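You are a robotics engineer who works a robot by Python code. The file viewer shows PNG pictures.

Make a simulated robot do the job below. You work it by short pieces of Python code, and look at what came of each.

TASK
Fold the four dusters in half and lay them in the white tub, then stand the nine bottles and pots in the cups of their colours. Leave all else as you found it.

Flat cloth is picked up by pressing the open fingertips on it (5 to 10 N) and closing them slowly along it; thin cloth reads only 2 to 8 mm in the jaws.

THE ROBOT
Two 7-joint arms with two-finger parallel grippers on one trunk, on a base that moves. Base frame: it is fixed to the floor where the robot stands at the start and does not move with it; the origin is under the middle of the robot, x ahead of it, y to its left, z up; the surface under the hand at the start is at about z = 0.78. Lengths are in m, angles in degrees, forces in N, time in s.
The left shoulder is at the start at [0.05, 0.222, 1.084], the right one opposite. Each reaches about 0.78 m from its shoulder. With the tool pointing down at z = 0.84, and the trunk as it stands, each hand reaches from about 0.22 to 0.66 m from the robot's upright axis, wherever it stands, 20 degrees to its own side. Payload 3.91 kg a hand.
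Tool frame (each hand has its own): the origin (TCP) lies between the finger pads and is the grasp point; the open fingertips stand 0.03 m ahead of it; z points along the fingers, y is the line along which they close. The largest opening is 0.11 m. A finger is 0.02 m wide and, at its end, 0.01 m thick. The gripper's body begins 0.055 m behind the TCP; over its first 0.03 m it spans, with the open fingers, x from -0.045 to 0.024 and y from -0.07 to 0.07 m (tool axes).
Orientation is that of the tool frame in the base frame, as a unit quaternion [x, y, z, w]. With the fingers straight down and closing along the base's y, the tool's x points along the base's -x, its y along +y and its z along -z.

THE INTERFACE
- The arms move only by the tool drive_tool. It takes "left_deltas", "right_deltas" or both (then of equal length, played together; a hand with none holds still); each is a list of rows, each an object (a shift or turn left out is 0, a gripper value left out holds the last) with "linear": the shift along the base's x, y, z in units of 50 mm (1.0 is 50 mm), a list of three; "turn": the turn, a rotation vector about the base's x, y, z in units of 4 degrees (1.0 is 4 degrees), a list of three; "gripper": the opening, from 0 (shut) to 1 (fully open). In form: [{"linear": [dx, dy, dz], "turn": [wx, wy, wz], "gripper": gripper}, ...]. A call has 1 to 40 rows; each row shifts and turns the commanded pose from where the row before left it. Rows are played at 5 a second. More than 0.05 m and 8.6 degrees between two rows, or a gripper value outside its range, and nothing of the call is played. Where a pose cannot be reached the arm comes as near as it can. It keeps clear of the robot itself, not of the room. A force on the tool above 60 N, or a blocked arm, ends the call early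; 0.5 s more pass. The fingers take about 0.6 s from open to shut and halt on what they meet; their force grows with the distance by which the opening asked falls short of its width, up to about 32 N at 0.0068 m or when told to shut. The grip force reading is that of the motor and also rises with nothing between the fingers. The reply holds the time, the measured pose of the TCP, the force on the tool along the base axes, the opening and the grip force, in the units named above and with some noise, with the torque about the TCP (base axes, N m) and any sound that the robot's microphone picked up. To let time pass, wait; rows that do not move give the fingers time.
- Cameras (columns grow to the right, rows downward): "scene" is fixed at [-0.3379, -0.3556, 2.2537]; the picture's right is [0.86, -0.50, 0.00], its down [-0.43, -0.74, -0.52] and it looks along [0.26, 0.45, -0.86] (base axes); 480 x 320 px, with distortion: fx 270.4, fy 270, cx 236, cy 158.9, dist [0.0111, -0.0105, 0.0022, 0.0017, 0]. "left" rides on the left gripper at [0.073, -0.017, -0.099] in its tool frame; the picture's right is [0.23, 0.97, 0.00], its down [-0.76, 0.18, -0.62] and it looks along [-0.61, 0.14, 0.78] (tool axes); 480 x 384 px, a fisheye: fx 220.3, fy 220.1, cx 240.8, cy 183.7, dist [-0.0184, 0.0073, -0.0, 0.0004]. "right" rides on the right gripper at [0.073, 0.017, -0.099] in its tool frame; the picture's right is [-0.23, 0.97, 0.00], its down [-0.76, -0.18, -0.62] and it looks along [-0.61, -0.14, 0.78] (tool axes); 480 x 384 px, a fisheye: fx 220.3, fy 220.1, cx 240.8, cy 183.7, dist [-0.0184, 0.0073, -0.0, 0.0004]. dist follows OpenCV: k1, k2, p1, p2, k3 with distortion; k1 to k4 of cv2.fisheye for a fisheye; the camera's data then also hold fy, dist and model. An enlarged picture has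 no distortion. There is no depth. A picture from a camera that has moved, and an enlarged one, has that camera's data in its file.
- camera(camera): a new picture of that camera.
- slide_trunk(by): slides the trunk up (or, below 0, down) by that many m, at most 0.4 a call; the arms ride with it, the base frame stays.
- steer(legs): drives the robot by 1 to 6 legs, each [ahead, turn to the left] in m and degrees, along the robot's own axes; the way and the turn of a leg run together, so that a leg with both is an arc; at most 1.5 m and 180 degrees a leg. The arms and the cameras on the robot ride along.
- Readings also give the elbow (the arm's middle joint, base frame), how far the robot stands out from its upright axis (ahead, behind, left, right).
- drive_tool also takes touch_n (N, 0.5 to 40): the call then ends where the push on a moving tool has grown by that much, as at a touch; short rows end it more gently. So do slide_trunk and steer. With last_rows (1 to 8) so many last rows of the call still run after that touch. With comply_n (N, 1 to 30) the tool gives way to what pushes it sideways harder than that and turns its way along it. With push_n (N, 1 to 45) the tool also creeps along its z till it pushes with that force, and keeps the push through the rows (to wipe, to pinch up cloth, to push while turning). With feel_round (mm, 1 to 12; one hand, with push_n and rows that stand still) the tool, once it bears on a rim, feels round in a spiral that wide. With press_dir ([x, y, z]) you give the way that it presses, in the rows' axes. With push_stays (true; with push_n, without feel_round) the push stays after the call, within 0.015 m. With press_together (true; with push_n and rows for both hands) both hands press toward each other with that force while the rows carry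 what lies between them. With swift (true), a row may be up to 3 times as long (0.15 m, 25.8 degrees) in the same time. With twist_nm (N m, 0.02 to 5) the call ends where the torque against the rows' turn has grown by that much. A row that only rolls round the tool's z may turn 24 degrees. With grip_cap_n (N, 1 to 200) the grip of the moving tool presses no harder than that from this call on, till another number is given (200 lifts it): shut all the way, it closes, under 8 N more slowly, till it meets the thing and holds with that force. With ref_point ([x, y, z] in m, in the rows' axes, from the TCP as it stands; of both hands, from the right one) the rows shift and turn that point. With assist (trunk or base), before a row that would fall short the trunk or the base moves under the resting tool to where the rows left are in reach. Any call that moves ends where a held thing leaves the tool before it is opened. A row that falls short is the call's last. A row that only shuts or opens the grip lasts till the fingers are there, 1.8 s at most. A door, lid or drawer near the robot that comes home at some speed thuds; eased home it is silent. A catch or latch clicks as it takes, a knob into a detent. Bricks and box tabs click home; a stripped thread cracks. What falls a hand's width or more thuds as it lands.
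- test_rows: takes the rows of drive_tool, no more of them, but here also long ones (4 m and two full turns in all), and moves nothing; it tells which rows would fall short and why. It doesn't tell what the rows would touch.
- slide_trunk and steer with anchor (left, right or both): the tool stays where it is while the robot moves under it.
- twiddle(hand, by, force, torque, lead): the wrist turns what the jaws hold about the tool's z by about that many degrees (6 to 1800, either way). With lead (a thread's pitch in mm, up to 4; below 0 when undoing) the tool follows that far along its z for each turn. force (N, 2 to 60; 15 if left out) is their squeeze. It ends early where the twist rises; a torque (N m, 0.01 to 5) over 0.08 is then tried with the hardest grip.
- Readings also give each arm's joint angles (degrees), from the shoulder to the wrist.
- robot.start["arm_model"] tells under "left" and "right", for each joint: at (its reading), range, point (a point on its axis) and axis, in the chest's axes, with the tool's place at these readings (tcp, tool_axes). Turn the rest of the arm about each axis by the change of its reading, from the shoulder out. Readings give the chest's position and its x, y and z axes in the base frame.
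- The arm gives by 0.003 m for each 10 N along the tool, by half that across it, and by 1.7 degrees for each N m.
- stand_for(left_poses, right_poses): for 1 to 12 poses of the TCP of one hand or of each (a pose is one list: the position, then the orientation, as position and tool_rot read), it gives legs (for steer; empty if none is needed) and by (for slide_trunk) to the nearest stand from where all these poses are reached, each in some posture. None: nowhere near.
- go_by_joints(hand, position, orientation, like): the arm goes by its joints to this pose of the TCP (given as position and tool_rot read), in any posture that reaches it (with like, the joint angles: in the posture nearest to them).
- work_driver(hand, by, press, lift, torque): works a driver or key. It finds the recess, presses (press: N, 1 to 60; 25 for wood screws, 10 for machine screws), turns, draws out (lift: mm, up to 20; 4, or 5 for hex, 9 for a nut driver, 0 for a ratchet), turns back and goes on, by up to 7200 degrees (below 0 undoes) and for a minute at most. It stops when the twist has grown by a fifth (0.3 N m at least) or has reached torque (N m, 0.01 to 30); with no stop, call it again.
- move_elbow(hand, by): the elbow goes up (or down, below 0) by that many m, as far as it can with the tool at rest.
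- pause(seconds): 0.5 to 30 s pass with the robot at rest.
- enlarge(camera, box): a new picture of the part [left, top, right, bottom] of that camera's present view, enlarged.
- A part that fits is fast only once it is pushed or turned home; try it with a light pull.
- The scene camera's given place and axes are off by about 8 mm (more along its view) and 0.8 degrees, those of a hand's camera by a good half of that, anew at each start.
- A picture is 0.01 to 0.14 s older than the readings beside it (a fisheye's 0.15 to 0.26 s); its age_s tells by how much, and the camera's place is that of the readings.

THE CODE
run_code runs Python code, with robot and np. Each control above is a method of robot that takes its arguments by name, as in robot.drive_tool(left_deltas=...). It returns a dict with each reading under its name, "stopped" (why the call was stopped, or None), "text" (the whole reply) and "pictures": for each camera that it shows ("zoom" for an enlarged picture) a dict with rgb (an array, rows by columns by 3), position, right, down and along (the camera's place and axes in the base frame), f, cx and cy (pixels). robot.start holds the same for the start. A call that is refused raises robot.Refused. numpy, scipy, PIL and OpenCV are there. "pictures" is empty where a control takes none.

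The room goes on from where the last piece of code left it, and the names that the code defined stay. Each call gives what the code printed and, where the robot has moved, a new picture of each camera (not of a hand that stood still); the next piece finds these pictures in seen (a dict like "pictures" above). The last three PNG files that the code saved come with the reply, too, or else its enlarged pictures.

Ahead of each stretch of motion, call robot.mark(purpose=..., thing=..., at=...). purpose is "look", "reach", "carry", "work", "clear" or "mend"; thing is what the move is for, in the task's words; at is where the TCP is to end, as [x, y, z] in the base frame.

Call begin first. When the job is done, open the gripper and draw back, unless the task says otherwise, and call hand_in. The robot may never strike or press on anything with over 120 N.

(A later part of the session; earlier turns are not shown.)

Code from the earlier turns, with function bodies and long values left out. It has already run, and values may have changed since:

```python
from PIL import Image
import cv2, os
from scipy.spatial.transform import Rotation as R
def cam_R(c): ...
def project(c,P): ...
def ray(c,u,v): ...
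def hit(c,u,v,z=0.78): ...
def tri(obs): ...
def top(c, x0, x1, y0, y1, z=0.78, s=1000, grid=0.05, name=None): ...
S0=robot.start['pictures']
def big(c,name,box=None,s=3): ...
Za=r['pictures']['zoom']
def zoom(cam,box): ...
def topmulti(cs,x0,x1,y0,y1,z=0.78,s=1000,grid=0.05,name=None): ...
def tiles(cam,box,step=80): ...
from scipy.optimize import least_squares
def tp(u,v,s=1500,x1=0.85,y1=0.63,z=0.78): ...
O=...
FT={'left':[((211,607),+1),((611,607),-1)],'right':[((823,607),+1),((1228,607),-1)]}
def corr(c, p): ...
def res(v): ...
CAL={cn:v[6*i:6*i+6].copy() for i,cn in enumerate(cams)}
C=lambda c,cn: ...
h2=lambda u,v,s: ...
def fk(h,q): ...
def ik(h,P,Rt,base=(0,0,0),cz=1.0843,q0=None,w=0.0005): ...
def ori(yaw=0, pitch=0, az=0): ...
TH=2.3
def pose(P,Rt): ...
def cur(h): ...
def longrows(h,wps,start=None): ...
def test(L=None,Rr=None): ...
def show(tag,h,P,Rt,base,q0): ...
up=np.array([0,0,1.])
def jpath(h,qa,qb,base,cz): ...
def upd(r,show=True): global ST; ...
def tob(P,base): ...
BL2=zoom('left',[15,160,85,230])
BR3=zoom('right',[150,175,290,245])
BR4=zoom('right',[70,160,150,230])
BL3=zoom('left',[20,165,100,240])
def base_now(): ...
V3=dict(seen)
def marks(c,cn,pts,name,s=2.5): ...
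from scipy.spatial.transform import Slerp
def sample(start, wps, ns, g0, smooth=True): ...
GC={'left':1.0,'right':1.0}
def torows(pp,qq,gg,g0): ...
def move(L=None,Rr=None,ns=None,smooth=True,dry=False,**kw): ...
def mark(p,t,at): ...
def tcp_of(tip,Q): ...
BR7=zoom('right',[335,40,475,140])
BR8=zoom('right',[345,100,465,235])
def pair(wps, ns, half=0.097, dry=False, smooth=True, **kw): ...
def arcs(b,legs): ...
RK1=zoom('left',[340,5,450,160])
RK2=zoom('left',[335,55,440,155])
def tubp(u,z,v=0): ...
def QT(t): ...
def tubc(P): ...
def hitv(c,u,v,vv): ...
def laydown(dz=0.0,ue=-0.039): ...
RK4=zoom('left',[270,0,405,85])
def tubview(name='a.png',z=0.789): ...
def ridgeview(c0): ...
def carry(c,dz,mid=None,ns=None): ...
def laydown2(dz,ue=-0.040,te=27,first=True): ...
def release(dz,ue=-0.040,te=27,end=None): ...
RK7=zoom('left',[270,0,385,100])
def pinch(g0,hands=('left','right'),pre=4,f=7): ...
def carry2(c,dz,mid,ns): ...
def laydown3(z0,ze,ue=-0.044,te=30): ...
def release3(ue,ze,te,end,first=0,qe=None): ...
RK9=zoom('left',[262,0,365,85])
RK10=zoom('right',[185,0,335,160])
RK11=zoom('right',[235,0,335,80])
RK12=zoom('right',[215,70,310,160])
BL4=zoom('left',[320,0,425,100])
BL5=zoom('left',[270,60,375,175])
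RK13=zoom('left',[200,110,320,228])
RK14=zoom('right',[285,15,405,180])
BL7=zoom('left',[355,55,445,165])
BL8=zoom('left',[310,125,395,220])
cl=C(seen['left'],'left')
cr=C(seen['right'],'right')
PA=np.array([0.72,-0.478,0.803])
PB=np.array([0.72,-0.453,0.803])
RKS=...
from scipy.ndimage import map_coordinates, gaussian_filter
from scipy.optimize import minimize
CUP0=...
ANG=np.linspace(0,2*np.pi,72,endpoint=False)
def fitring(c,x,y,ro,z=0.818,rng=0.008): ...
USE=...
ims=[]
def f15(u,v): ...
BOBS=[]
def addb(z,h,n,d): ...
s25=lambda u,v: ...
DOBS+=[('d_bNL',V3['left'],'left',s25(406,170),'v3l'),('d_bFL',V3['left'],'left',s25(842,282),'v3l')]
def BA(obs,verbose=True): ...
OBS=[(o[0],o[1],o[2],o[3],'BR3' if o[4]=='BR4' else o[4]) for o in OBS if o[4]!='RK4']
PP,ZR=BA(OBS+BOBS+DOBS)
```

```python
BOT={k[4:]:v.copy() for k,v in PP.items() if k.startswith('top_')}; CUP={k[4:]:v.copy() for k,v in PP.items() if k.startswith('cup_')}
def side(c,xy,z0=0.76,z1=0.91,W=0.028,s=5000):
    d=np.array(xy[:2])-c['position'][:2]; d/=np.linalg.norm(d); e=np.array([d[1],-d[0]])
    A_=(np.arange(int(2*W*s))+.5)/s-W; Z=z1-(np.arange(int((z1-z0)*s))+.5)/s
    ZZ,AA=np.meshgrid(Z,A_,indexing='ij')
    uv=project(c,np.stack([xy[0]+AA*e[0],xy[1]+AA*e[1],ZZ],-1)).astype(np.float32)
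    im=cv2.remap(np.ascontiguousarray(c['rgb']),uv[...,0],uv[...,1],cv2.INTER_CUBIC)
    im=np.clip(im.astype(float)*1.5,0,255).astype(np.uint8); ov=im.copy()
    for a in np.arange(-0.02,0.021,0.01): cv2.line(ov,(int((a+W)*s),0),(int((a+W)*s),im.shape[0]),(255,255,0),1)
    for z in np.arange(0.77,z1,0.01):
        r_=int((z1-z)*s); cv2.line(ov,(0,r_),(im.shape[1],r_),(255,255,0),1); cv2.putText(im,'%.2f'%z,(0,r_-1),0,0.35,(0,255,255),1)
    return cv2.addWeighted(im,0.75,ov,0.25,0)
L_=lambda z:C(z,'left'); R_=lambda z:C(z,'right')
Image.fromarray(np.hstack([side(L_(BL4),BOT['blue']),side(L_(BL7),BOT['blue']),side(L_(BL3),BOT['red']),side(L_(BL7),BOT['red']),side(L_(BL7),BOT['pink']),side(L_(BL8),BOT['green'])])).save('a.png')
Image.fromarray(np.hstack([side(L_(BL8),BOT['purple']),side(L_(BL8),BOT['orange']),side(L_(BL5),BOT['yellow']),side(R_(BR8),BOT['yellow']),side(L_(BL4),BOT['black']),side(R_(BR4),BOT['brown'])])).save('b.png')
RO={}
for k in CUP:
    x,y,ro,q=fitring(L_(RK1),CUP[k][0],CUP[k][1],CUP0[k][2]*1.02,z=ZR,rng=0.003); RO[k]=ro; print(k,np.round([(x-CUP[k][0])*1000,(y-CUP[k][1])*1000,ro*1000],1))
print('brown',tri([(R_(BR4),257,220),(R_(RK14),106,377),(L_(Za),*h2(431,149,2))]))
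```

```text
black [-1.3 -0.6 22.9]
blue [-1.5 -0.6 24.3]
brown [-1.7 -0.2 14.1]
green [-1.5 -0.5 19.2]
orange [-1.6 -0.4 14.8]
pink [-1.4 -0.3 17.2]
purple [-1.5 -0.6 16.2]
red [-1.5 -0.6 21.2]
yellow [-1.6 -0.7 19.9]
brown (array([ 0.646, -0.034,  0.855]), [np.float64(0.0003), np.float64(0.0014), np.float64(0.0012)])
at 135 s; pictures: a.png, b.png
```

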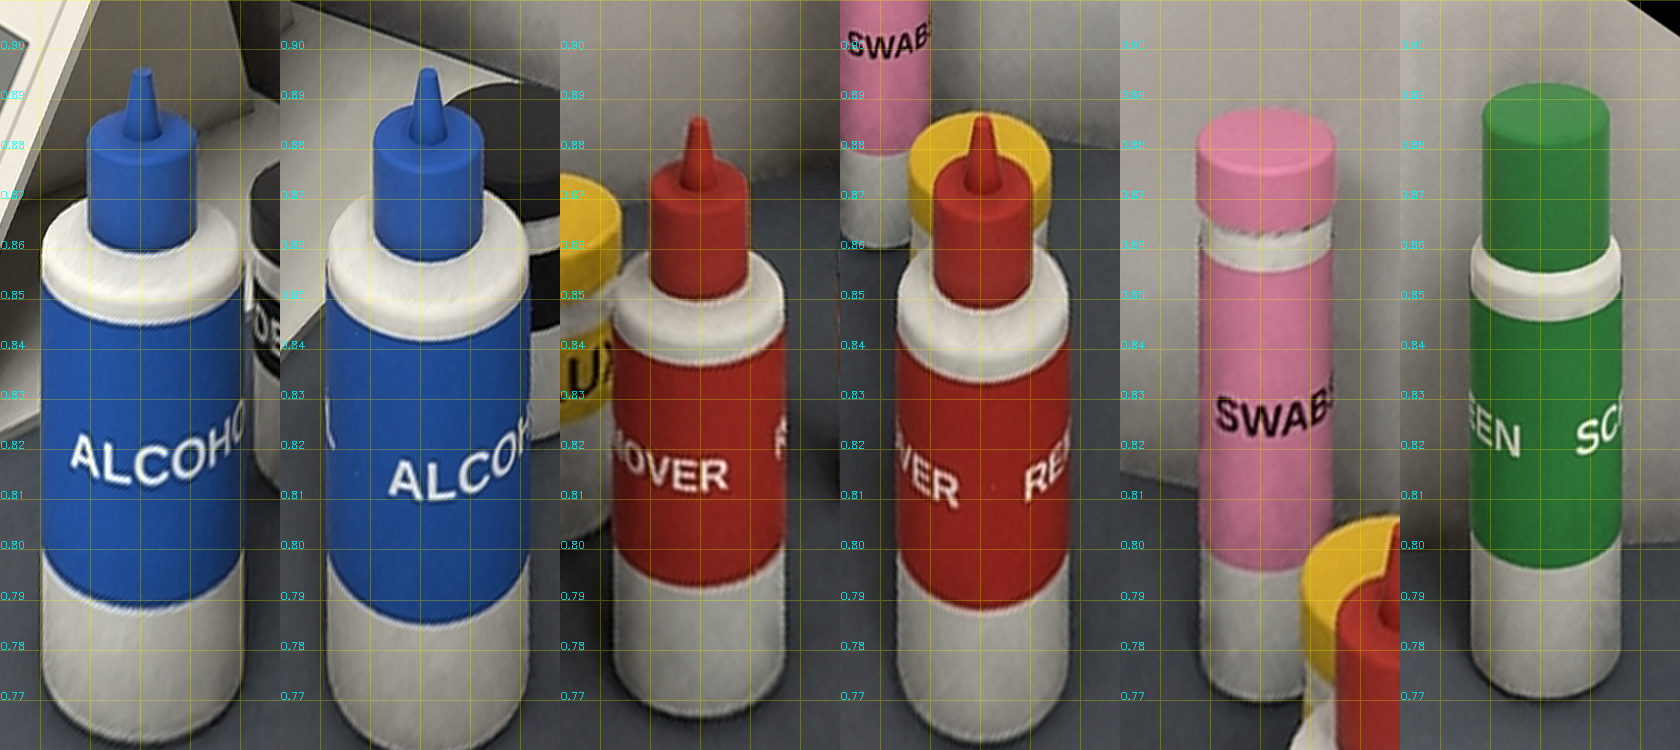

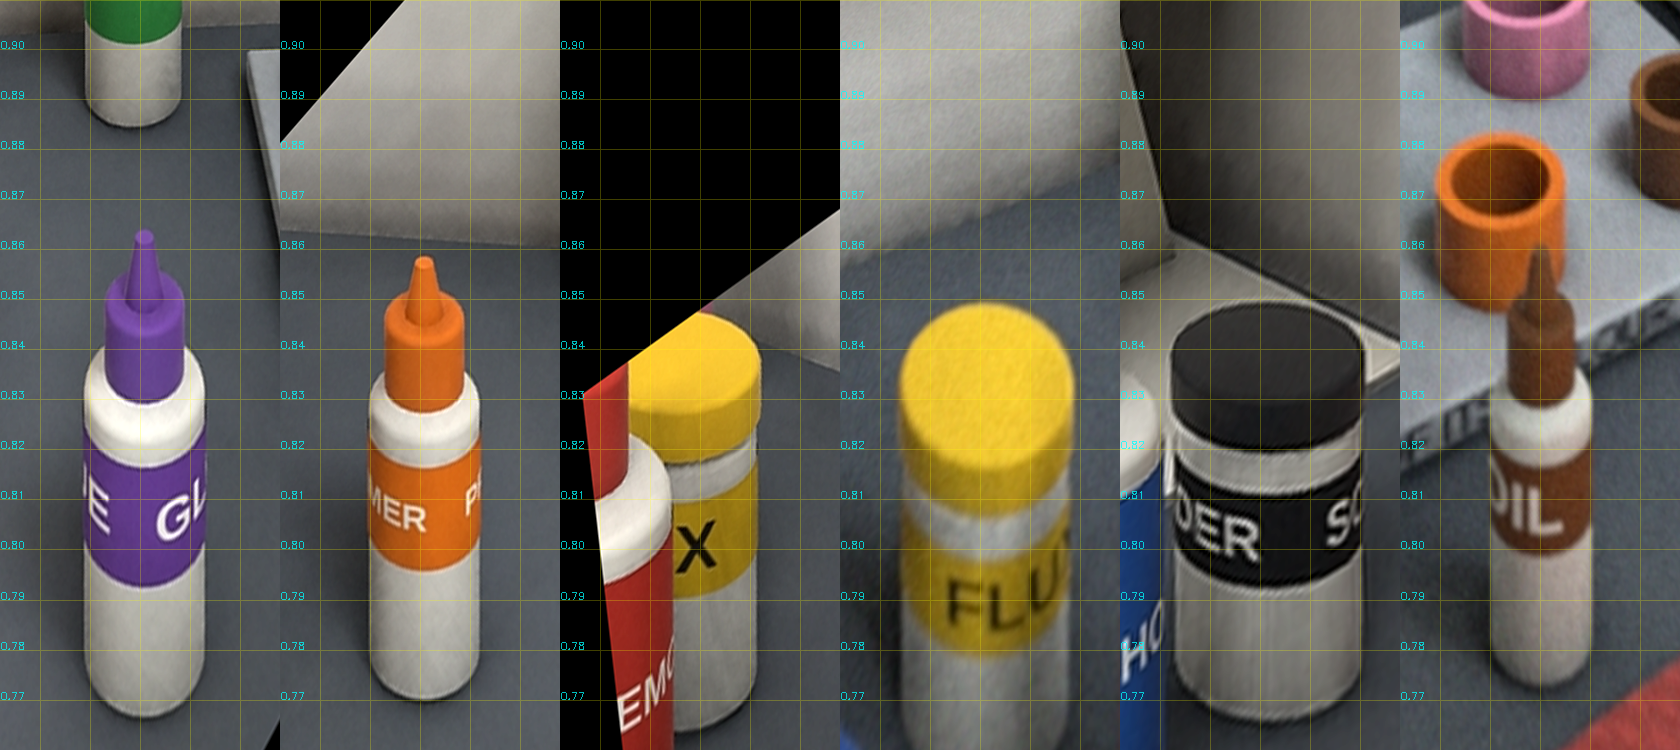

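```python
BOT['brown']=np.array([0.6455,-0.034,0.855])
RAD=dict(blue=.020,red=.017,pink=.013,green=.015,purple=.012,orange=.011,yellow=.016,black=.0185,brown=.010)
ZG=dict(blue=.845,red=.838,pink=.858,green=.845,purple=.826,orange=.825,yellow=.826,black=.829,brown=.825)
def QG(az,t): return ori(az-180,t,az)
GO=np.array([0,0,0.012])
CZ=1.114
def shoulder(b): return np.array([b[0],b[1]])+R.from_euler('z',b[2],degrees=True).apply([0.05,0.222,0])[:2]
for hd in (-5,-20,-30):
    b=(0.0675,-0.1754,hd); sh=shoulder(b); print('heading',hd,sh)
    for nm,P in (('blue',np.r_[BOT['blue'][:2],.845]),('pink',np.r_[BOT['pink'][:2],.858]),('black',np.r_[BOT['black'][:2],.829]),('green',np.r_[BOT['green'][:2],.845]),('purple',np.r_[BOT['purple'][:2],.826]),('cupblue',np.r_[CUP['blue'][:2],.85]),('cuppink',np.r_[CUP['pink'][:2],.865]),('cupbrown',np.r_[CUP['brown'][:2],.83])):
        az=np.degrees(np.arctan2(*(P[:2]-sh)[::-1]))*0.7 if not nm.startswith('cup') else TH; Q=QG(az,42)
        show('%9s az %3.0f'%(nm,az),'left',P-Q.apply(GO),Q,b,[85,20,-90,60,55,-60,-130])
print(tri([(L_(RK1),*project(L_(RK1),[0,0,0])),(L_(RK7),0,0)])[0]*0)
big(RK1,'a.png',s=2); big(RK7,'b.png',s=2)
```

```text
heading -5 [0.137 0.041]
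     blue az  23 left [  75.   79.  -95.   81.   57.  -37. -129.] err 0.000 0.0 elbow [0.236 0.322 1.093] d 0.472
     pink az  18 left [  79.   45.  -94.   28.   90.  -35. -170.] err 0.001 0.8 elbow [0.371 0.22  1.069] d 0.578
    black az  22 left [  70.   62.  -86.   51.   73.  -34. -153.] err 0.000 0.0 elbow [0.305 0.282 1.062] d 0.545
    green az   8 left [  76.   41.  -87.   51.   63.  -40. -145.] err 0.000 0.0 elbow [0.381 0.203 1.056] d 0.546
   purple az  10 left [  72.   69.  -93.  100.   37.  -49. -109.] err 0.000 0.0 elbow [0.279 0.301 1.073] d 0.406
  cupblue az   2 left [  77.   42.  -90.   66.   55.  -45. -133.] err 0.000 0.0 elbow [0.379 0.207 1.062] d 0.513
  cuppink az   2 left [  80.   15.  -91.   55.   48.  -56. -118.] err 0.000 0.0 elbow [0.429 0.074 1.062] d 0.539
 cupbrown az   2 left [  75.   20.  -93.   72.   38.  -62. -105.] err 0.000 0.0 elbow [0.42  0.101 1.041] d 0.498
heading -20 [0.19  0.016]
     blue az  27 left [  78.  102. -104.   89.   53.  -34. -119.] err 0.000 0.0 elbow [0.25  0.309 1.119] d 0.445
     pink az  21 left [  71.   76.  -89.   51.   79.  -34. -153.] err 0.000 0.0 elbow [0.37  0.253 1.085] d 0.545
    black az  25 left [  72.   87. -100.   65.   72.  -27. -138.] err 0.000 0.0 elbow [0.321 0.284 1.1  ] d 0.516
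    green az  10 left [  75.   69.  -92.   71.   57.  -40. -129.] err 0.000 0.0 elbow [0.396 0.23  1.081] d 0.501
   purple az  13 left [  74.   92. -102.  111.   32.  -47.  -97.] err 0.000 0.0 elbow [0.299 0.294 1.107] d 0.365
  cupblue az   2 left [  76.   69.  -93.   83.   51.  -44. -123.] err 0.000 0.0 elbow [0.397 0.229 1.082] d 0.464
  cuppink az   2 left [  78.   42.  -91.   78.   43.  -62. -108.] err 0.000 0.0 elbow [0.469 0.112 1.067] d 0.481
 cupbrown az   2 left [ 73.  44. -91.  90.  35. -67. -96.] err 0.000 0.0 elbow [0.461 0.124 1.048] d 0.441
heading -30 [ 0.222 -0.008]
     blue az  29 left [  80.  117. -109.   91.   52.  -32. -118.] err 0.000 0.0 elbow [0.258 0.288 1.128] d 0.438
     pink az  23 left [  76.   92. -101.   58.   82.  -30. -147.] err 0.000 0.0 elbow [0.38  0.245 1.107] d 0.531
    black az  27 left [  76.  101. -110.   68.   73.  -24. -134.] err 0.000 0.0 elbow [0.335 0.268 1.117] d 0.507
    green az  12 left [  75.   85.  -97.   79.   55.  -38. -121.] err 0.000 0.0 elbow [0.405 0.227 1.101] d 0.478
   purple az  16 left [  79.  108. -111.  116.   29.  -47.  -92.] err 0.000 0.0 elbow [0.304 0.279 1.121] d 0.346
  cupblue az   2 left [  76.   86.  -97.   91.   50.  -41. -119.] err 0.000 0.0 elbow [0.404 0.228 1.102] d 0.439
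  cuppink az   2 left [  77.   59.  -91.   89.   42.  -63. -103.] err 0.000 0.0 elbow [0.488 0.122 1.077] d 0.445
 cupbrown az   2 left [ 72.  60. -92. 100.  34. -68. -91.] err 0.000 0.0 elbow [0.482 0.129 1.063] d 0.406
[ 0. -0.  0.]
at 135 s; pictures: a.png, b.png
```

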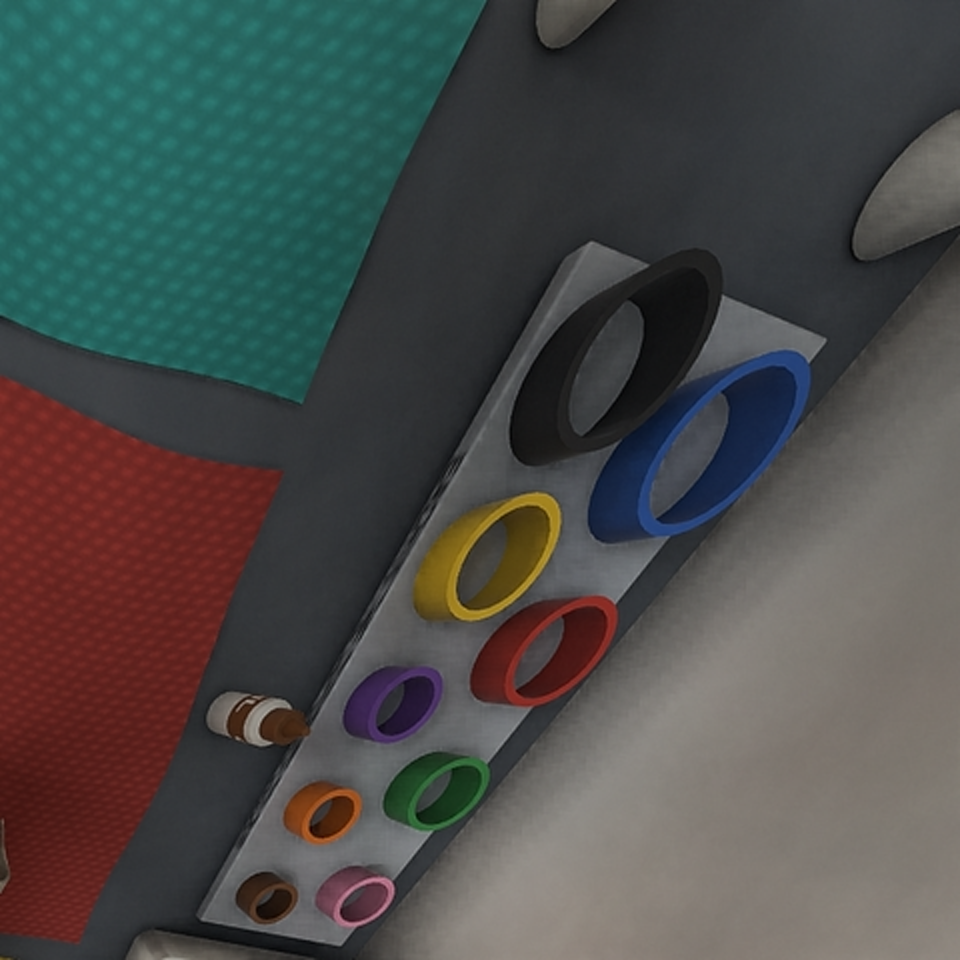

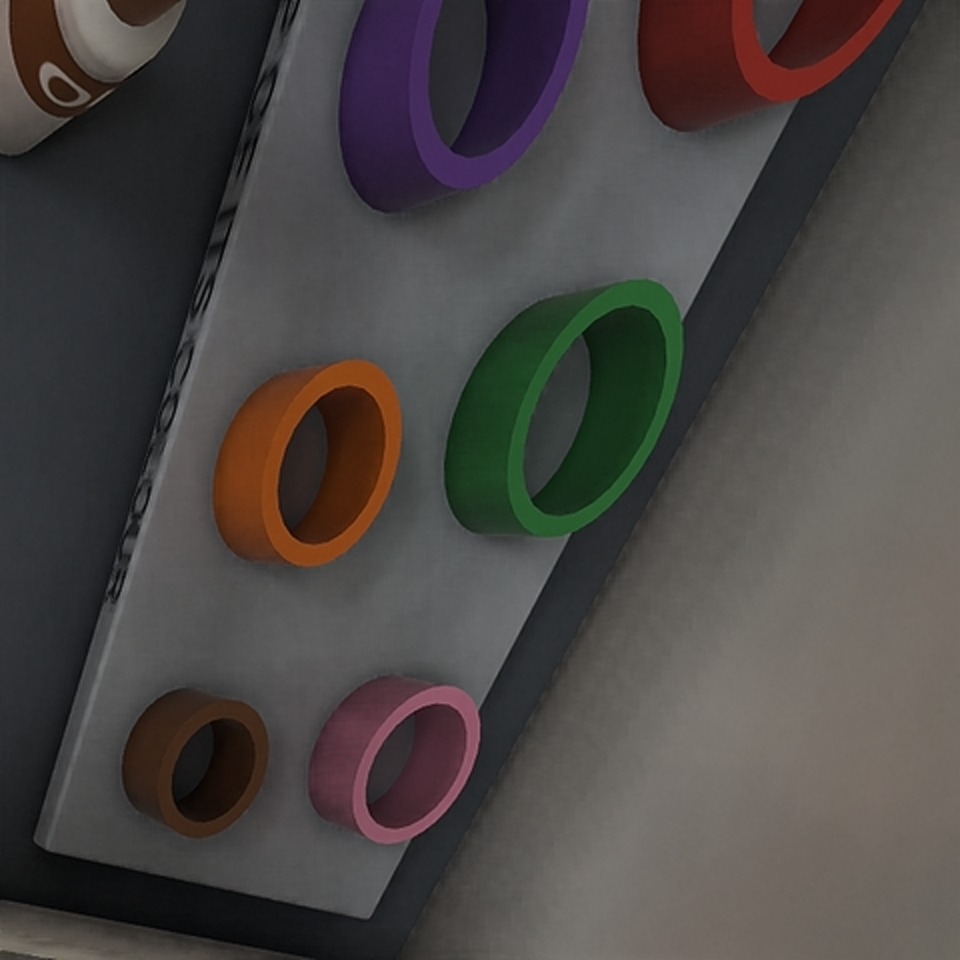

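```python
print('plate',tri([(L_(RK1),*h2(590,241,2)),(L_(BL8),50,229),(R_(RK14),217,111)]),tri([(L_(RK1),*h2(826,339,2)),(L_(BL8),175,327),(R_(RK14),341,162)]))
tipP=np.array([0.703,-0.42,0.80]); QP=QT(20)
mark('work','dusters in the white tub',tcp_of(tipP,QP))
r=move(Rr=[(tcp_of(tipP+[-0.015,0,0.075],QP),QP,0.04),(tcp_of(tipP+0.036*up,QP),QP,0.04)],ns=[5,2])
if r:
    r=move(Rr=[(tcp_of(tipP,QP),QP)],ns=[7],touch_n=5)
    print(cur('right')[0]+cur('right')[1].apply([0,0,0.03]))
```

```text
plate (array([0.685, 0.131, 0.784]), [np.float64(0.0004), np.float64(0.0022), np.float64(0.0023)]) (array([0.796, 0.133, 0.791]), [np.float64(0.0012), np.float64(0.0001), np.float64(0.0013)])
t 136.5 stopped: None base [0.0664, -0.1744, -4.8] chest [0.0677, -0.1755, 1.1141]
  left [0.5779, -0.2233, 0.9746] [0.669, 0.698, 0.183, 0.178] F [-2.9, -2.9, -0.1] w 0.0445 g 0.1 q [88.7, 11.6, -83.7, 90.9, 59.3, -93.3, -6.0] el [0.435, 0.056, 1.11]
  right [0.6932, -0.4209, 0.8638] [0.682, 0.71, 0.126, 0.119] F [1.4, -0.5, 0.7] w 0.0046 g 0.0 q [76.8, 24.6, -78.1, 56.2, -111.5, 70.1, -65.3] el [0.36, -0.5311, 1.054]
  * right joints allow a turn about the tool's z of [260.0, -110.0]
  * stops so far 2
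t 138.8 stopped: None base [0.0664, -0.1744, -4.8] chest [0.0676, -0.1754, 1.1141]
  left [0.5778, -0.2231, 0.9745] [0.669, 0.698, 0.183, 0.179] F [-2.9, -3.2, 0.1] w 0.0445 g 0.1 q [88.7, 11.7, -83.7, 90.9, 59.3, -93.3, -6.0] el [0.435, 0.057, 1.11]
  right [0.6928, -0.4194, 0.8284] [0.682, 0.71, 0.127, 0.12] F [0.5, -1.7, 2.3] w 0.0046 g 0.1 q [73.7, 23.3, -79.0, 53.6, -112.6, 66.1, -65.7] el [0.359, -0.524, 1.039]
  * right joints allow a turn about the tool's z of [250.0, -110.0]
  * stops so far 2
[ 0.703 -0.419  0.8  ]
at 139 s; pictures: scene, right
```

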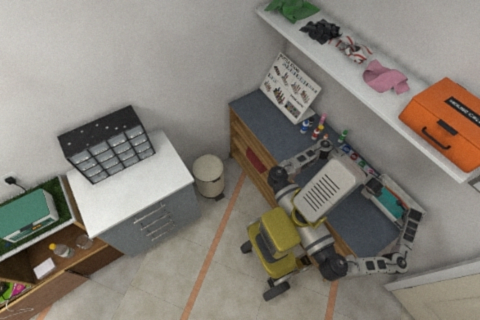

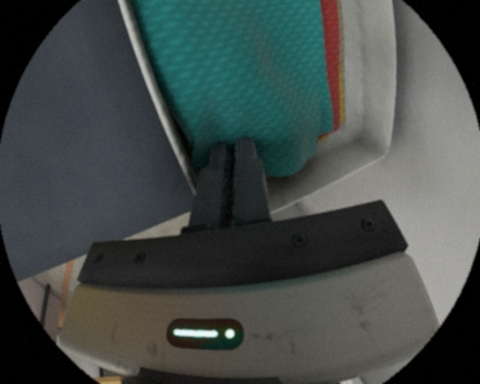

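```python
def gtcp(G,Q): return np.array(G)-Q.apply(GO)
def gop(k,m=0.011): return (2*RAD[k]+2*m)/0.11
k='red'; G=np.r_[BOT[k][:2],ZG[k]]; Q=QG(18,42); zt=Q.apply([0,0,1])
pl,ql=cur('left'); pr,qr=cur('right')
Qmid=Slerp([0,1],R.concatenate([ql,Q]))([0.2])[0]
mark('reach','red bottle',gtcp(G,Q))
r=move([(pl+[-0.005,0.06,0],Qmid),(gtcp(G-0.125*zt,Q)+[0,-0.015,0.01],Q,gop(k)),(gtcp(G-0.05*zt,Q),Q)],
       [(pr+[-0.005,0,0.075],qr),(np.array([0.53,-0.46,0.97]),QT(20),0.6),(np.array([0.53,-0.46,0.97]),QT(20))],[3,13,4])
```

```text
t 143.4 stopped: None base [0.0664, -0.1744, -4.8] chest [0.0675, -0.1755, 1.1152]
  left [0.6209, 0.2653, 0.8836] [0.921, 0.145, 0.356, -0.057] F [-4.9, -4.3, 1.8] w 0.0564 g 0.1 q [83.4, 78.6, -99.5, 97.4, 48.5, -47.3, -118.2] el [0.239, 0.322, 1.103]
  right [0.5295, -0.4595, 0.9692] [0.683, 0.709, 0.126, 0.122] F [3.3, -1.3, -1.4] w 0.0661 g 0.0 q [81.4, 56.6, -72.9, 109.1, -105.4, 86.3, -46.5] el [0.255, -0.654, 1.094]
  * left joints allow a turn about the tool's z of [50.0, -290.0]
  * right joints allow a turn about the tool's z of [220.0, -120.0]
  * stops so far 2
at 143 s; pictures: scene, right, left
```

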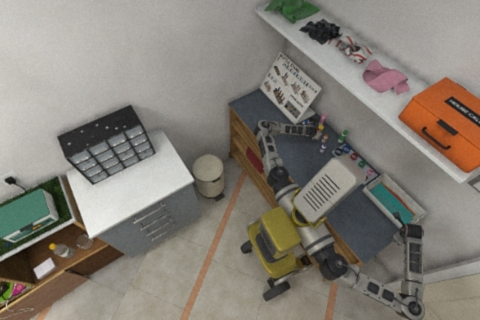

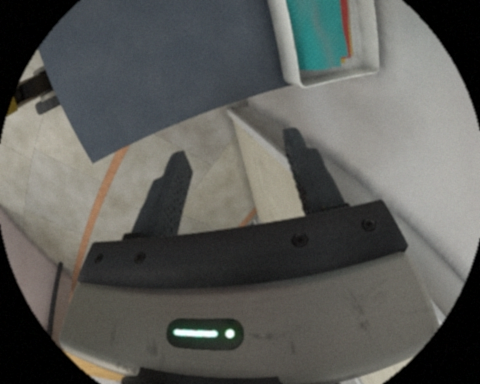

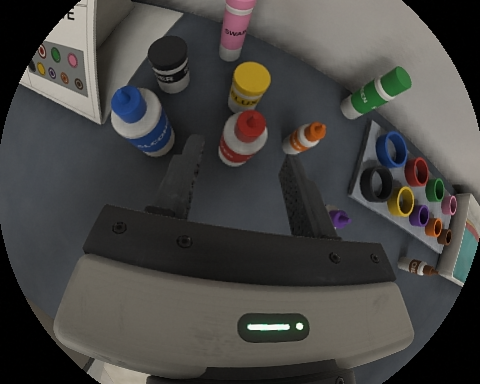

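```python
V20=dict(seen)
PROF=dict(blue=[(0.001,.020),(.086,.011),(.102,.011),(.115,.002)],red=[(0.001,.017),(.076,.010),(.093,.010),(.106,.002)],pink=[(0.001,.013),(.088,.0138),(.101,.0138)],green=[(0.001,.015),(.080,.0126),(.106,.0126)],
 purple=[(0.001,.012),(.056,.0078),(.070,.0078),(.083,.0018)],orange=[(0.001,.011),(.053,.008),(.066,.008),(.078,.0018)],yellow=[(0.001,.016),(.044,.017),(.053,.017)],black=[(0.001,.0185),(.048,.0194),(.060,.0194)],brown=[(0.001,.010),(.053,.0068),(.064,.0068),(.076,.0016)])
def circ(c,r,ax=None):
    ax=np.array([0,0,1.]) if ax is None else ax; e1=np.cross(ax,[0,1,0]); e1/=np.linalg.norm(e1); e2=np.cross(ax,e1)
    a=np.linspace(0,2*np.pi,49); return np.array(c)+r*(np.outer(np.cos(a),e1)+np.outer(np.sin(a),e2))
def bcurves(k,base,ax=None):
    ax=np.array([0,0,1.]) if ax is None else ax
    return [circ(np.array(base)+h*ax,r,ax) for h,r in PROF[k]]
def overlay(z,h,curves,s=2,gain=1.3):
    c=C(z,h); im=np.clip(cv2.resize(z['rgb'],None,fx=s,fy=s,interpolation=cv2.INTER_CUBIC)*gain,0,255).astype(np.uint8)
    for cv in curves:
        if ((cv-c['position'])@c['along']).min()<0.01: continue
        uv=(project(c,cv)+.5)*s-.5
        if np.abs(uv).max()>1e4: continue
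        for p in uv[:-1]: cv2.circle(im,(int(round(p[0]*8)),int(round(p[1]*8))),6,(0,255,255),-1,cv2.LINE_AA,3)
    return im
def world(placed=()):
    cs=[]
    for k in BOT:
        cs+=[circ(CUP[k],RO[k]),circ(CUP[k],RO[k]-0.003)]
        if k not in placed: cs+=bcurves(k,[BOT[k][0],BOT[k][1],0.78])
    return cs
ZA=zoom('left',[105,0,290,170]); ZB=zoom('left',[275,60,415,230]); ZC=zoom('left',[350,120,465,285])
Image.fromarray(np.hstack([overlay(ZA,'left',world()),overlay(ZB,'left',world())])).save('a.png')
Image.fromarray(overlay(ZC,'left',world())).save('b.png')
YS=zoom('scene',[366,172,426,232]); YR=zoom('right',[275,0,385,90])
Image.fromarray(np.hstack([cv2.resize(YS['rgb'][:,80:400],(800,800),interpolation=cv2.INTER_CUBIC),cv2.resize(YR['rgb'],(800,800),interpolation=cv2.INTER_CUBIC)])).save('c.png')
```

```text
at 143 s; pictures: a.png, b.png, c.png
```

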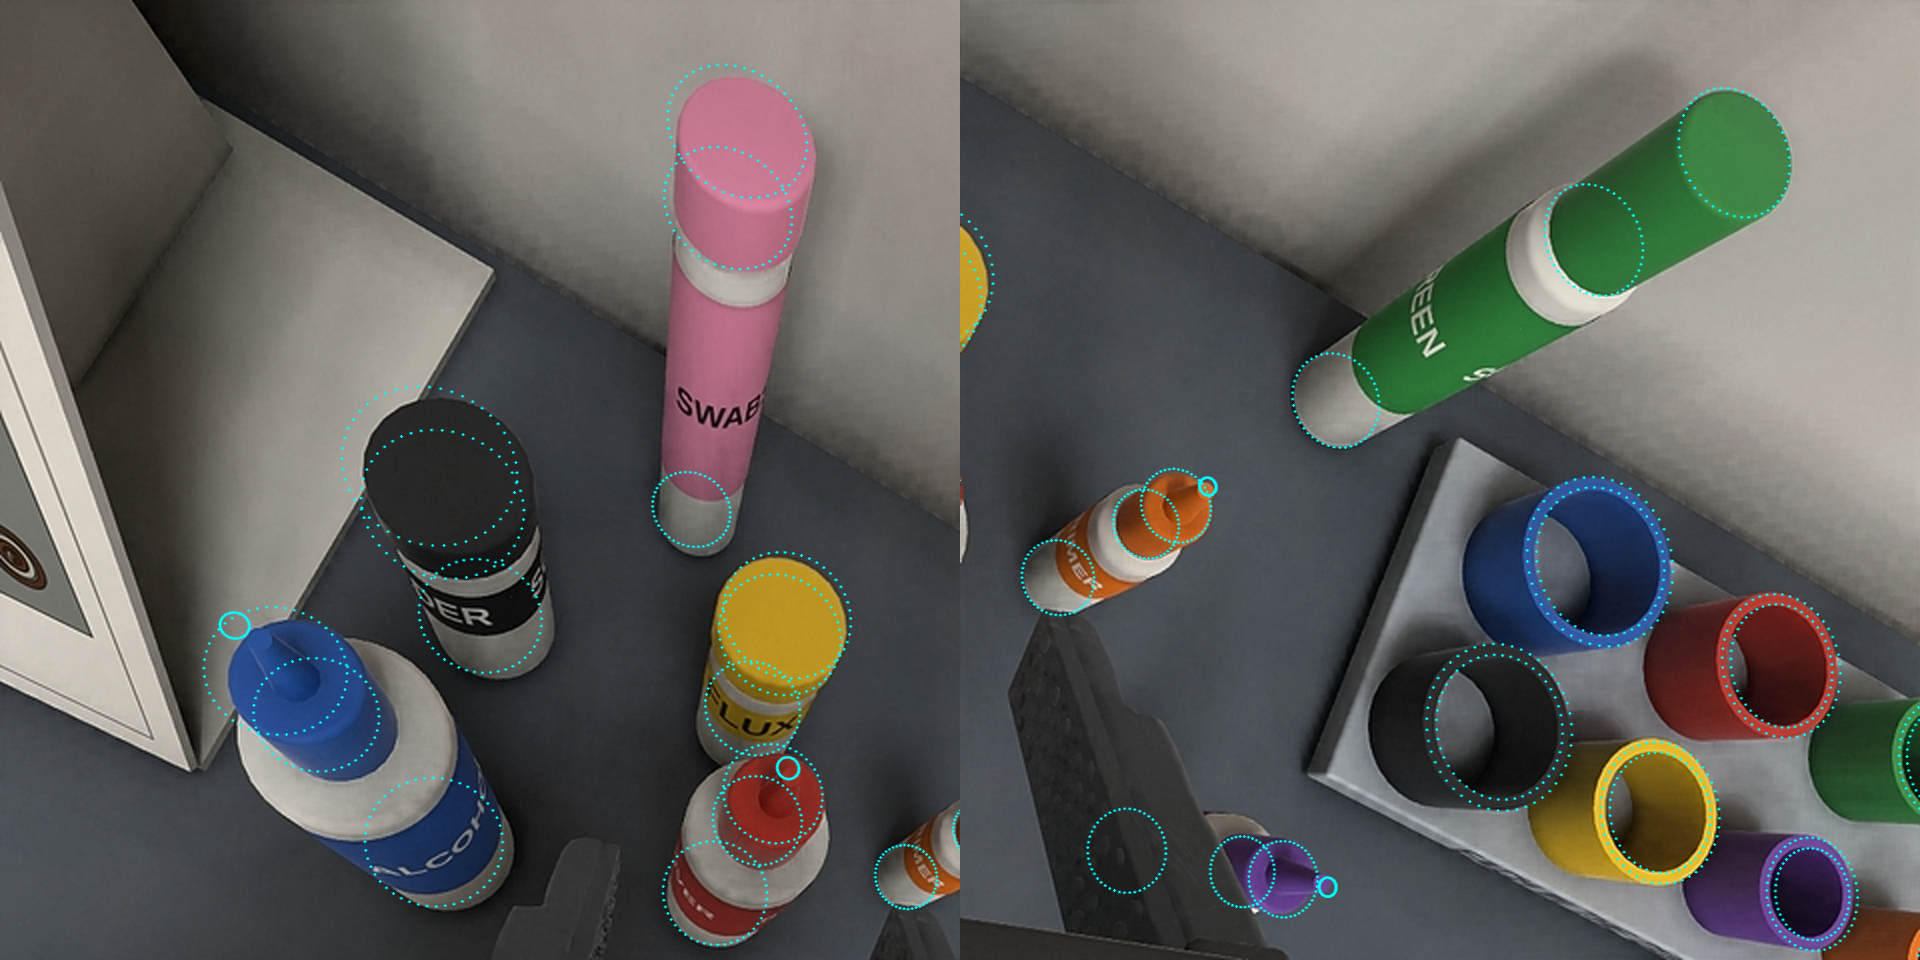

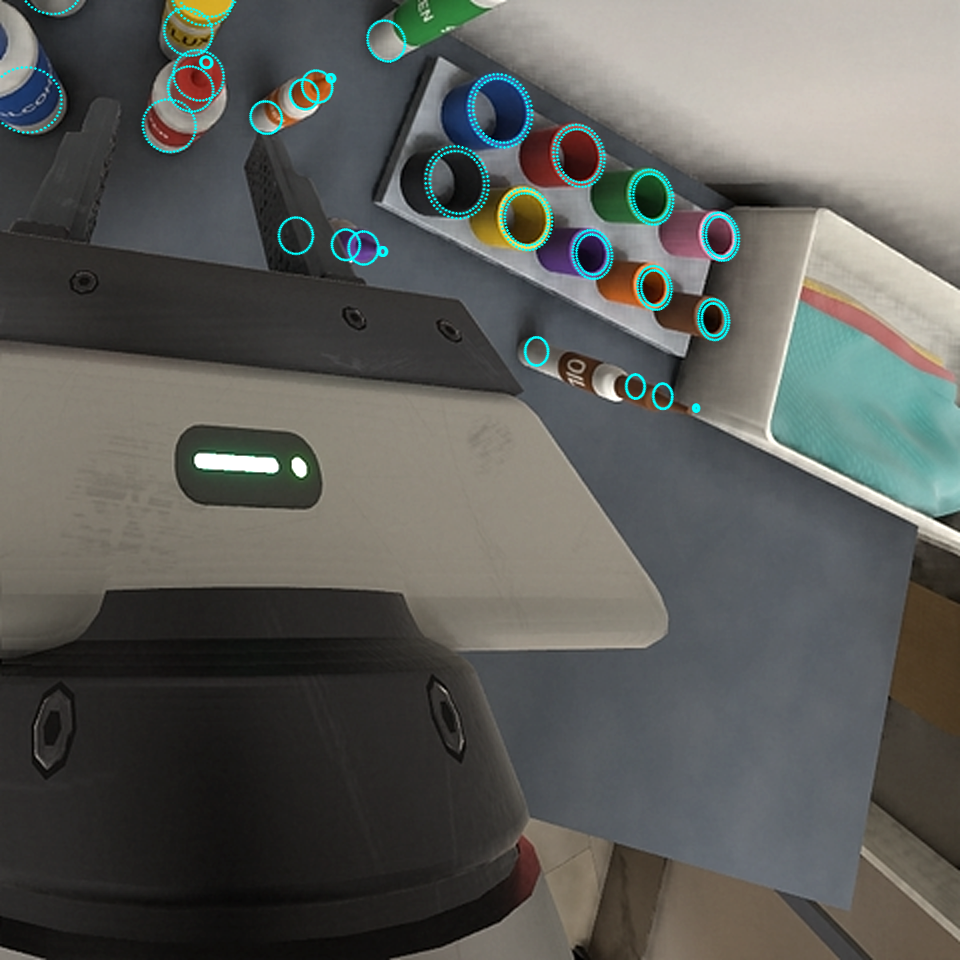

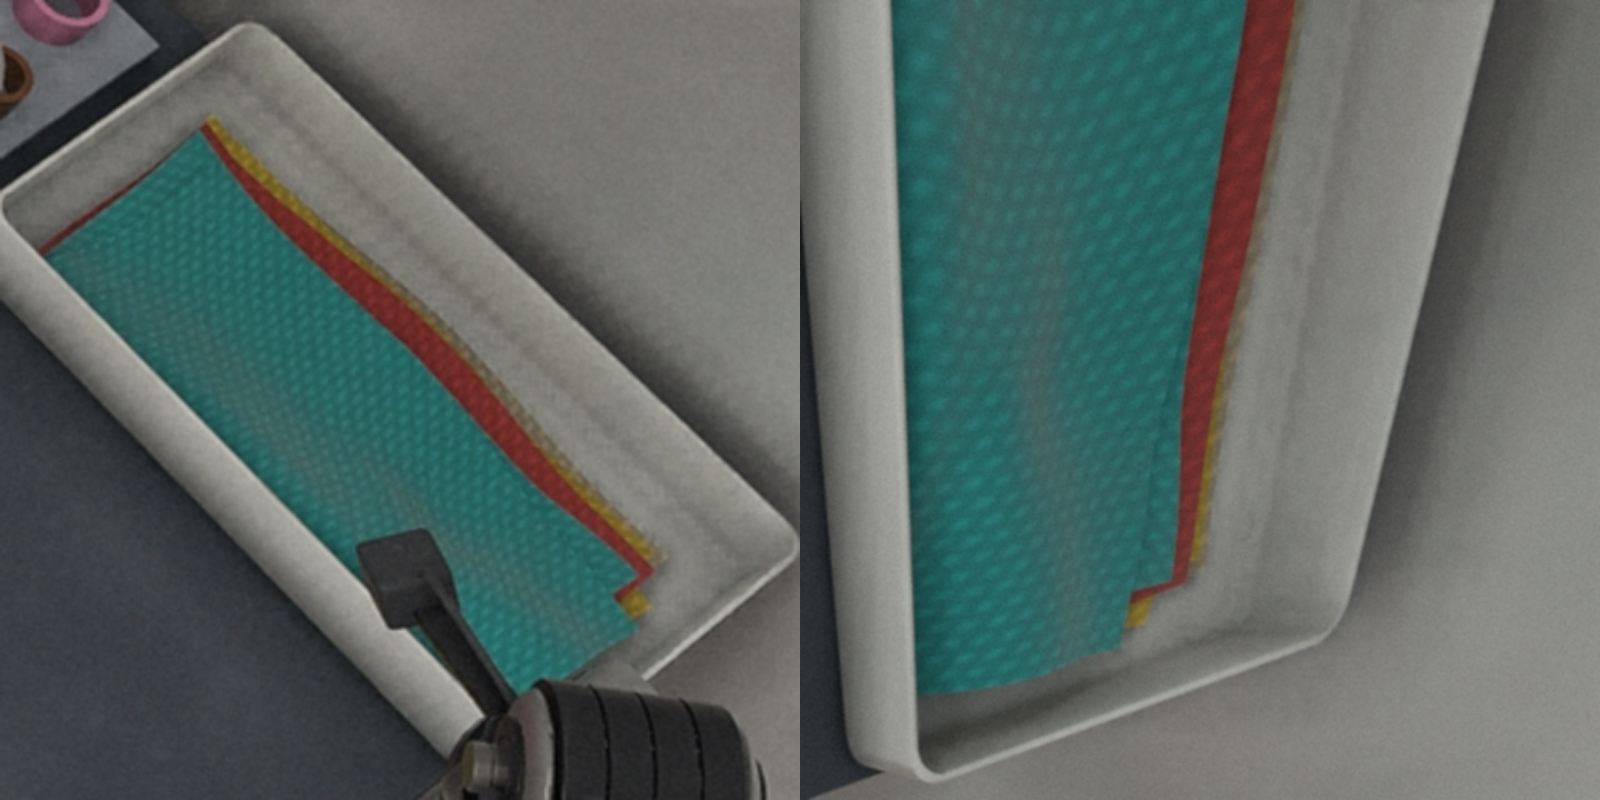

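```python
def cupobs(z,h,view,keys,rng=0.003):
    out=[]; cc=C(z,h)
    for k in keys.split():
        x,y,ro,q=fitring(cc,CUP[k][0],CUP[k][1],RO[k],z=ZR,rng=rng)
        if abs(ro-RO[k])<0.0007: out.append(('cup_'+k,z,h,project(cc,[x,y,ZR]),view))
        print('%s(%.1f,%.1f,%.1f)'%(k,(x-CUP[k][0])*1e3,(y-CUP[k][1])*1e3,(ro-RO[k])*1e3),end=' ')
    print(); return out
OBS+=cupobs(ZB,'left','v20','blue red black yellow purple')+cupobs(ZC,'left','v20','green pink orange brown')
OBS+=cupobs(RK4,'left','RK4','pink brown',0.005)+cupobs(RK9,'left','RK9','pink brown green orange',0.004)+cupobs(BL5,'left','RK13','black')
f2=lambda u,v:h2(u,v,2)
addb(ZA,'left','v20',dict(blue=f2(268,637),red=f2(787,771),pink=f2(745,143),black=f2(446,473),yellow=f2(780,619)))
addb(ZB,'left','v20',dict(green=f2(773,154),orange=f2(243,489),purple=f2(356,886)))
addb(ZC,'left','v20',dict(brown=f2(692,409))); addb(RK14,'right','RK14',dict(brown=(106,377))); addb(RK1,'left','RK1',dict(brown=f2(308,728)))
BOBS=[o for o in BOBS if not (o[0]=='top_blue' and o[4]=='v5r')]
PP,ZR2=BA(OBS+BOBS+DOBS)
BOT={k[4:]:v.copy() for k,v in PP.items() if k.startswith('top_')}; CUP={k[4:]:v.copy() for k,v in PP.items() if k.startswith('cup_')}
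Image.fromarray(np.hstack([overlay(ZA,'left',world()),overlay(ZB,'left',world())])).save('a.png')
```

```text
blue(-0.9,1.1,-0.3) red(-0.8,1.7,-0.2) black(-0.4,1.0,-0.3) yellow(-0.4,2.0,0.2) purple(-0.4,2.1,-0.1) 
green(-0.2,2.5,-0.6) pink(-0.2,2.7,-0.1) orange(-0.3,2.9,-0.1) brown(-0.2,3.8,-0.6) 
pink(-2.7,-1.2,-0.1) brown(-1.7,-0.8,-0.0) 
pink(-0.5,-0.7,0.2) brown(-0.3,-0.6,0.0) green(-0.8,-0.7,0.1) orange(-0.5,-0.6,0.3) 
black(0.7,0.1,-0.0) 
cost 31.54850994557367 403 rim z 0.8093576924827202 table 0.779873141435893
left [-2.4 -1.2 -2.9] [0.42 0.3  0.16]
right [ 2.8 -1.   0.9] [-0.27  0.27  0.  ]
cup_black [711.5 101.7 809.4]
cup_blue [770.1  91.9 809.4]
cup_brown [ 720.8 -122.7  809.4]
cup_green [775.5 -41.1 809.4]
cup_orange [718.4 -66.5 809.4]
cup_pink [ 778.5 -108.3  809.3]
cup_purple [716.1 -10.4 809.4]
cup_red [772.6  24.9 809.4]
cup_yellow [713.9  45.8 809.3]
top_black [703.7 383.8 838.6]
top_blue [631.7 359.5 895.9]
top_brown [642.7 -32.8 856.4]
top_green [793.3 169.4 885.8]
top_orange [697.7 223.9 857.1]
top_pink [772.3 344.9 880.7]
top_purple [636.3 170.3 862.3]
top_red [660.7 278.4 885.4]
top_yellow [718.  297.7 836.8]
BL8 [ 0.1 -0.2  0.3] [ 0.06  0.01 -0.02]
BR3 [ 0.  -0.1  0. ] [0.09 0.05 0.13]
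RK1 [ 0.3  0.  -0.1] [-0.    0.07  0.03]
RK10 [-0.8  0.5  0.2] [-0.19 -0.17 -0.08]
RK13 [-0.1 -0.2  0.4] [ 0.05 -0.12  0.02]
RK14 [-0.3  0.1  0.1] [-0.1  -0.08  0.01]
RK4 [ 0.4  0.2 -0.1] [-0.01  0.06  0.05]
RK7 [ 0.4 -0.1 -0.2] [0.04 0.13 0.04]
RK9 [-0.1 -0.1 -0. ] [ 0.02 -0.02  0.  ]
s0left [-0.3  0.   0.2] [-0.03 -0.03 -0.01]
s0right [ 0.1 -0.1 -0.4] [ 0.08  0.1  -0.08]
v1l [0.1 0.1 0. ] [-0.03  0.08 -0.07]
v20 [-0.2  0.1 -2.3] [-0.02 -0.03 -0.  ]
v2l [0.1 0.  0. ] [-0.02  0.01 -0.02]
v3l [ 0.1  0.  -0.1] [-0.    0.03  0.02]
v5r [-0.1  0.   0.2] [-0.05 -0.03  0.01]
[('top_blue', 'v20', array([-6.3, -0.2]))]
at 143 s; pictures: a.png
```

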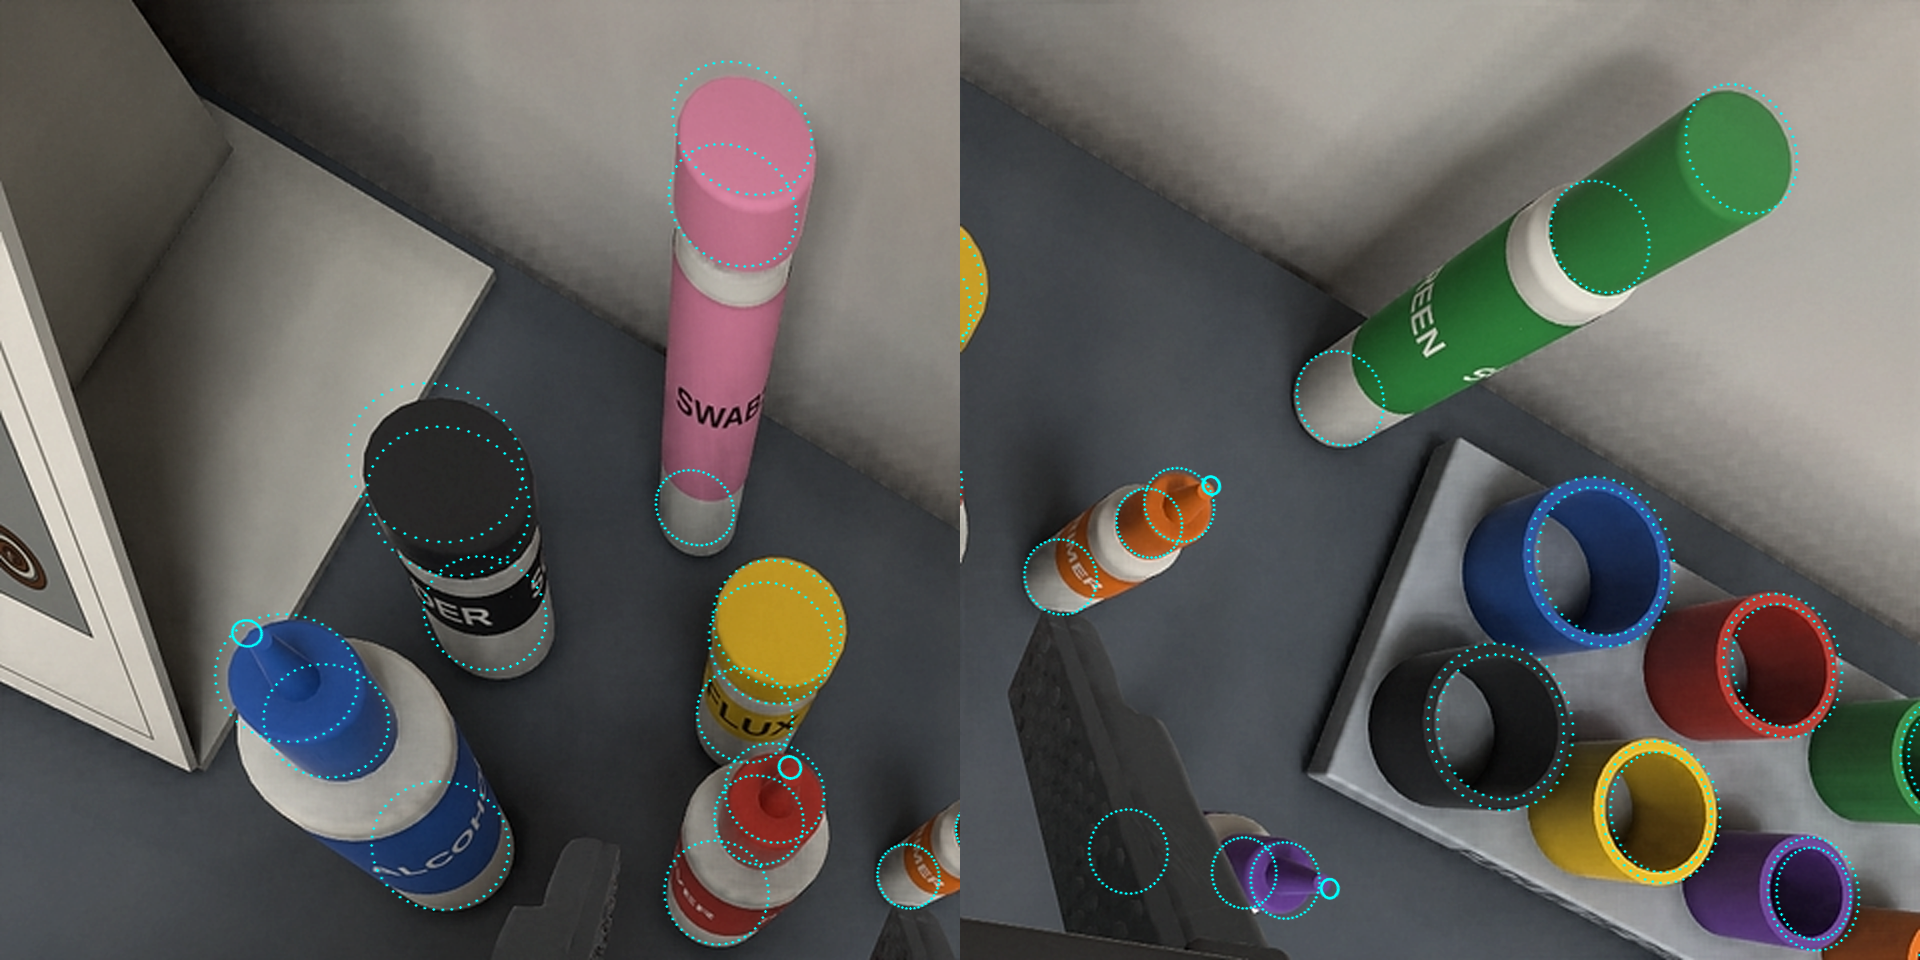

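```python
k='red'; G=np.r_[BOT[k][:2],ZG[k]]
r=move([(gtcp(G,Q),Q)],ns=[4])
ZP=zoom('left',[180,90,320,230])
def grip(f=12):
    r=upd(robot.drive_tool(left_deltas=[{'gripper':0.0}],grip_cap_n=f)); GC['left']=0.0; return r
r=grip()
ZQ=zoom('left',[180,90,320,230])
Image.fromarray(np.hstack([overlay(ZP,'left',world()),overlay(ZQ,'left',world())])).save('a.png')
print(gtcp(G,Q),Q.as_quat())
```

```text
t 144.6 stopped: None base [0.0664, -0.1744, -4.8] chest [0.0675, -0.1755, 1.1145]
  left [0.6525, 0.2767, 0.8473] [0.922, 0.146, 0.353, -0.054] F [-2.5, -1.8, 0.2] w 0.0564 g 0.0 q [83.1, 71.3, -105.2, 85.0, 50.7, -39.4, -118.6] el [0.272, 0.307, 1.096]
  right [0.5295, -0.4594, 0.9693] [0.683, 0.709, 0.126, 0.122] F [2.9, -1.4, -1.3] w 0.0661 g 0.1 q [81.4, 56.6, -72.9, 109.1, -105.3, 86.4, -46.5] el [0.256, -0.654, 1.094]
  * left joints allow a turn about the tool's z of [70.0, -300.0]
  * stops so far 2
t 146.9 stopped: None base [0.0664, -0.1744, -4.8] chest [0.0676, -0.1754, 1.1145]
  left [0.6525, 0.2769, 0.8472] [0.922, 0.147, 0.353, -0.054] F [-2.4, -2.8, 0.0] w 0.0329 g 10.2 q [83.1, 71.3, -105.1, 85.0, 50.7, -39.3, -118.6] el [0.272, 0.307, 1.096]
  right [0.5295, -0.4594, 0.9692] [0.683, 0.709, 0.126, 0.122] F [3.1, -1.3, -1.1] w 0.0661 g 0.2 q [81.4, 56.6, -72.9, 109.1, -105.3, 86.4, -46.5] el [0.255, -0.654, 1.094]
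  * left_mean force [-2.66, -2.84, -0.11]
  * right_mean force [3.05, -1.32, -1.15]
  * left joints allow a turn about the tool's z of [70.0, -300.0]
  * stops so far 2
[0.653 0.276 0.847] [ 0.922  0.146  0.354 -0.056]
at 147 s; pictures: scene, left, a.png
```

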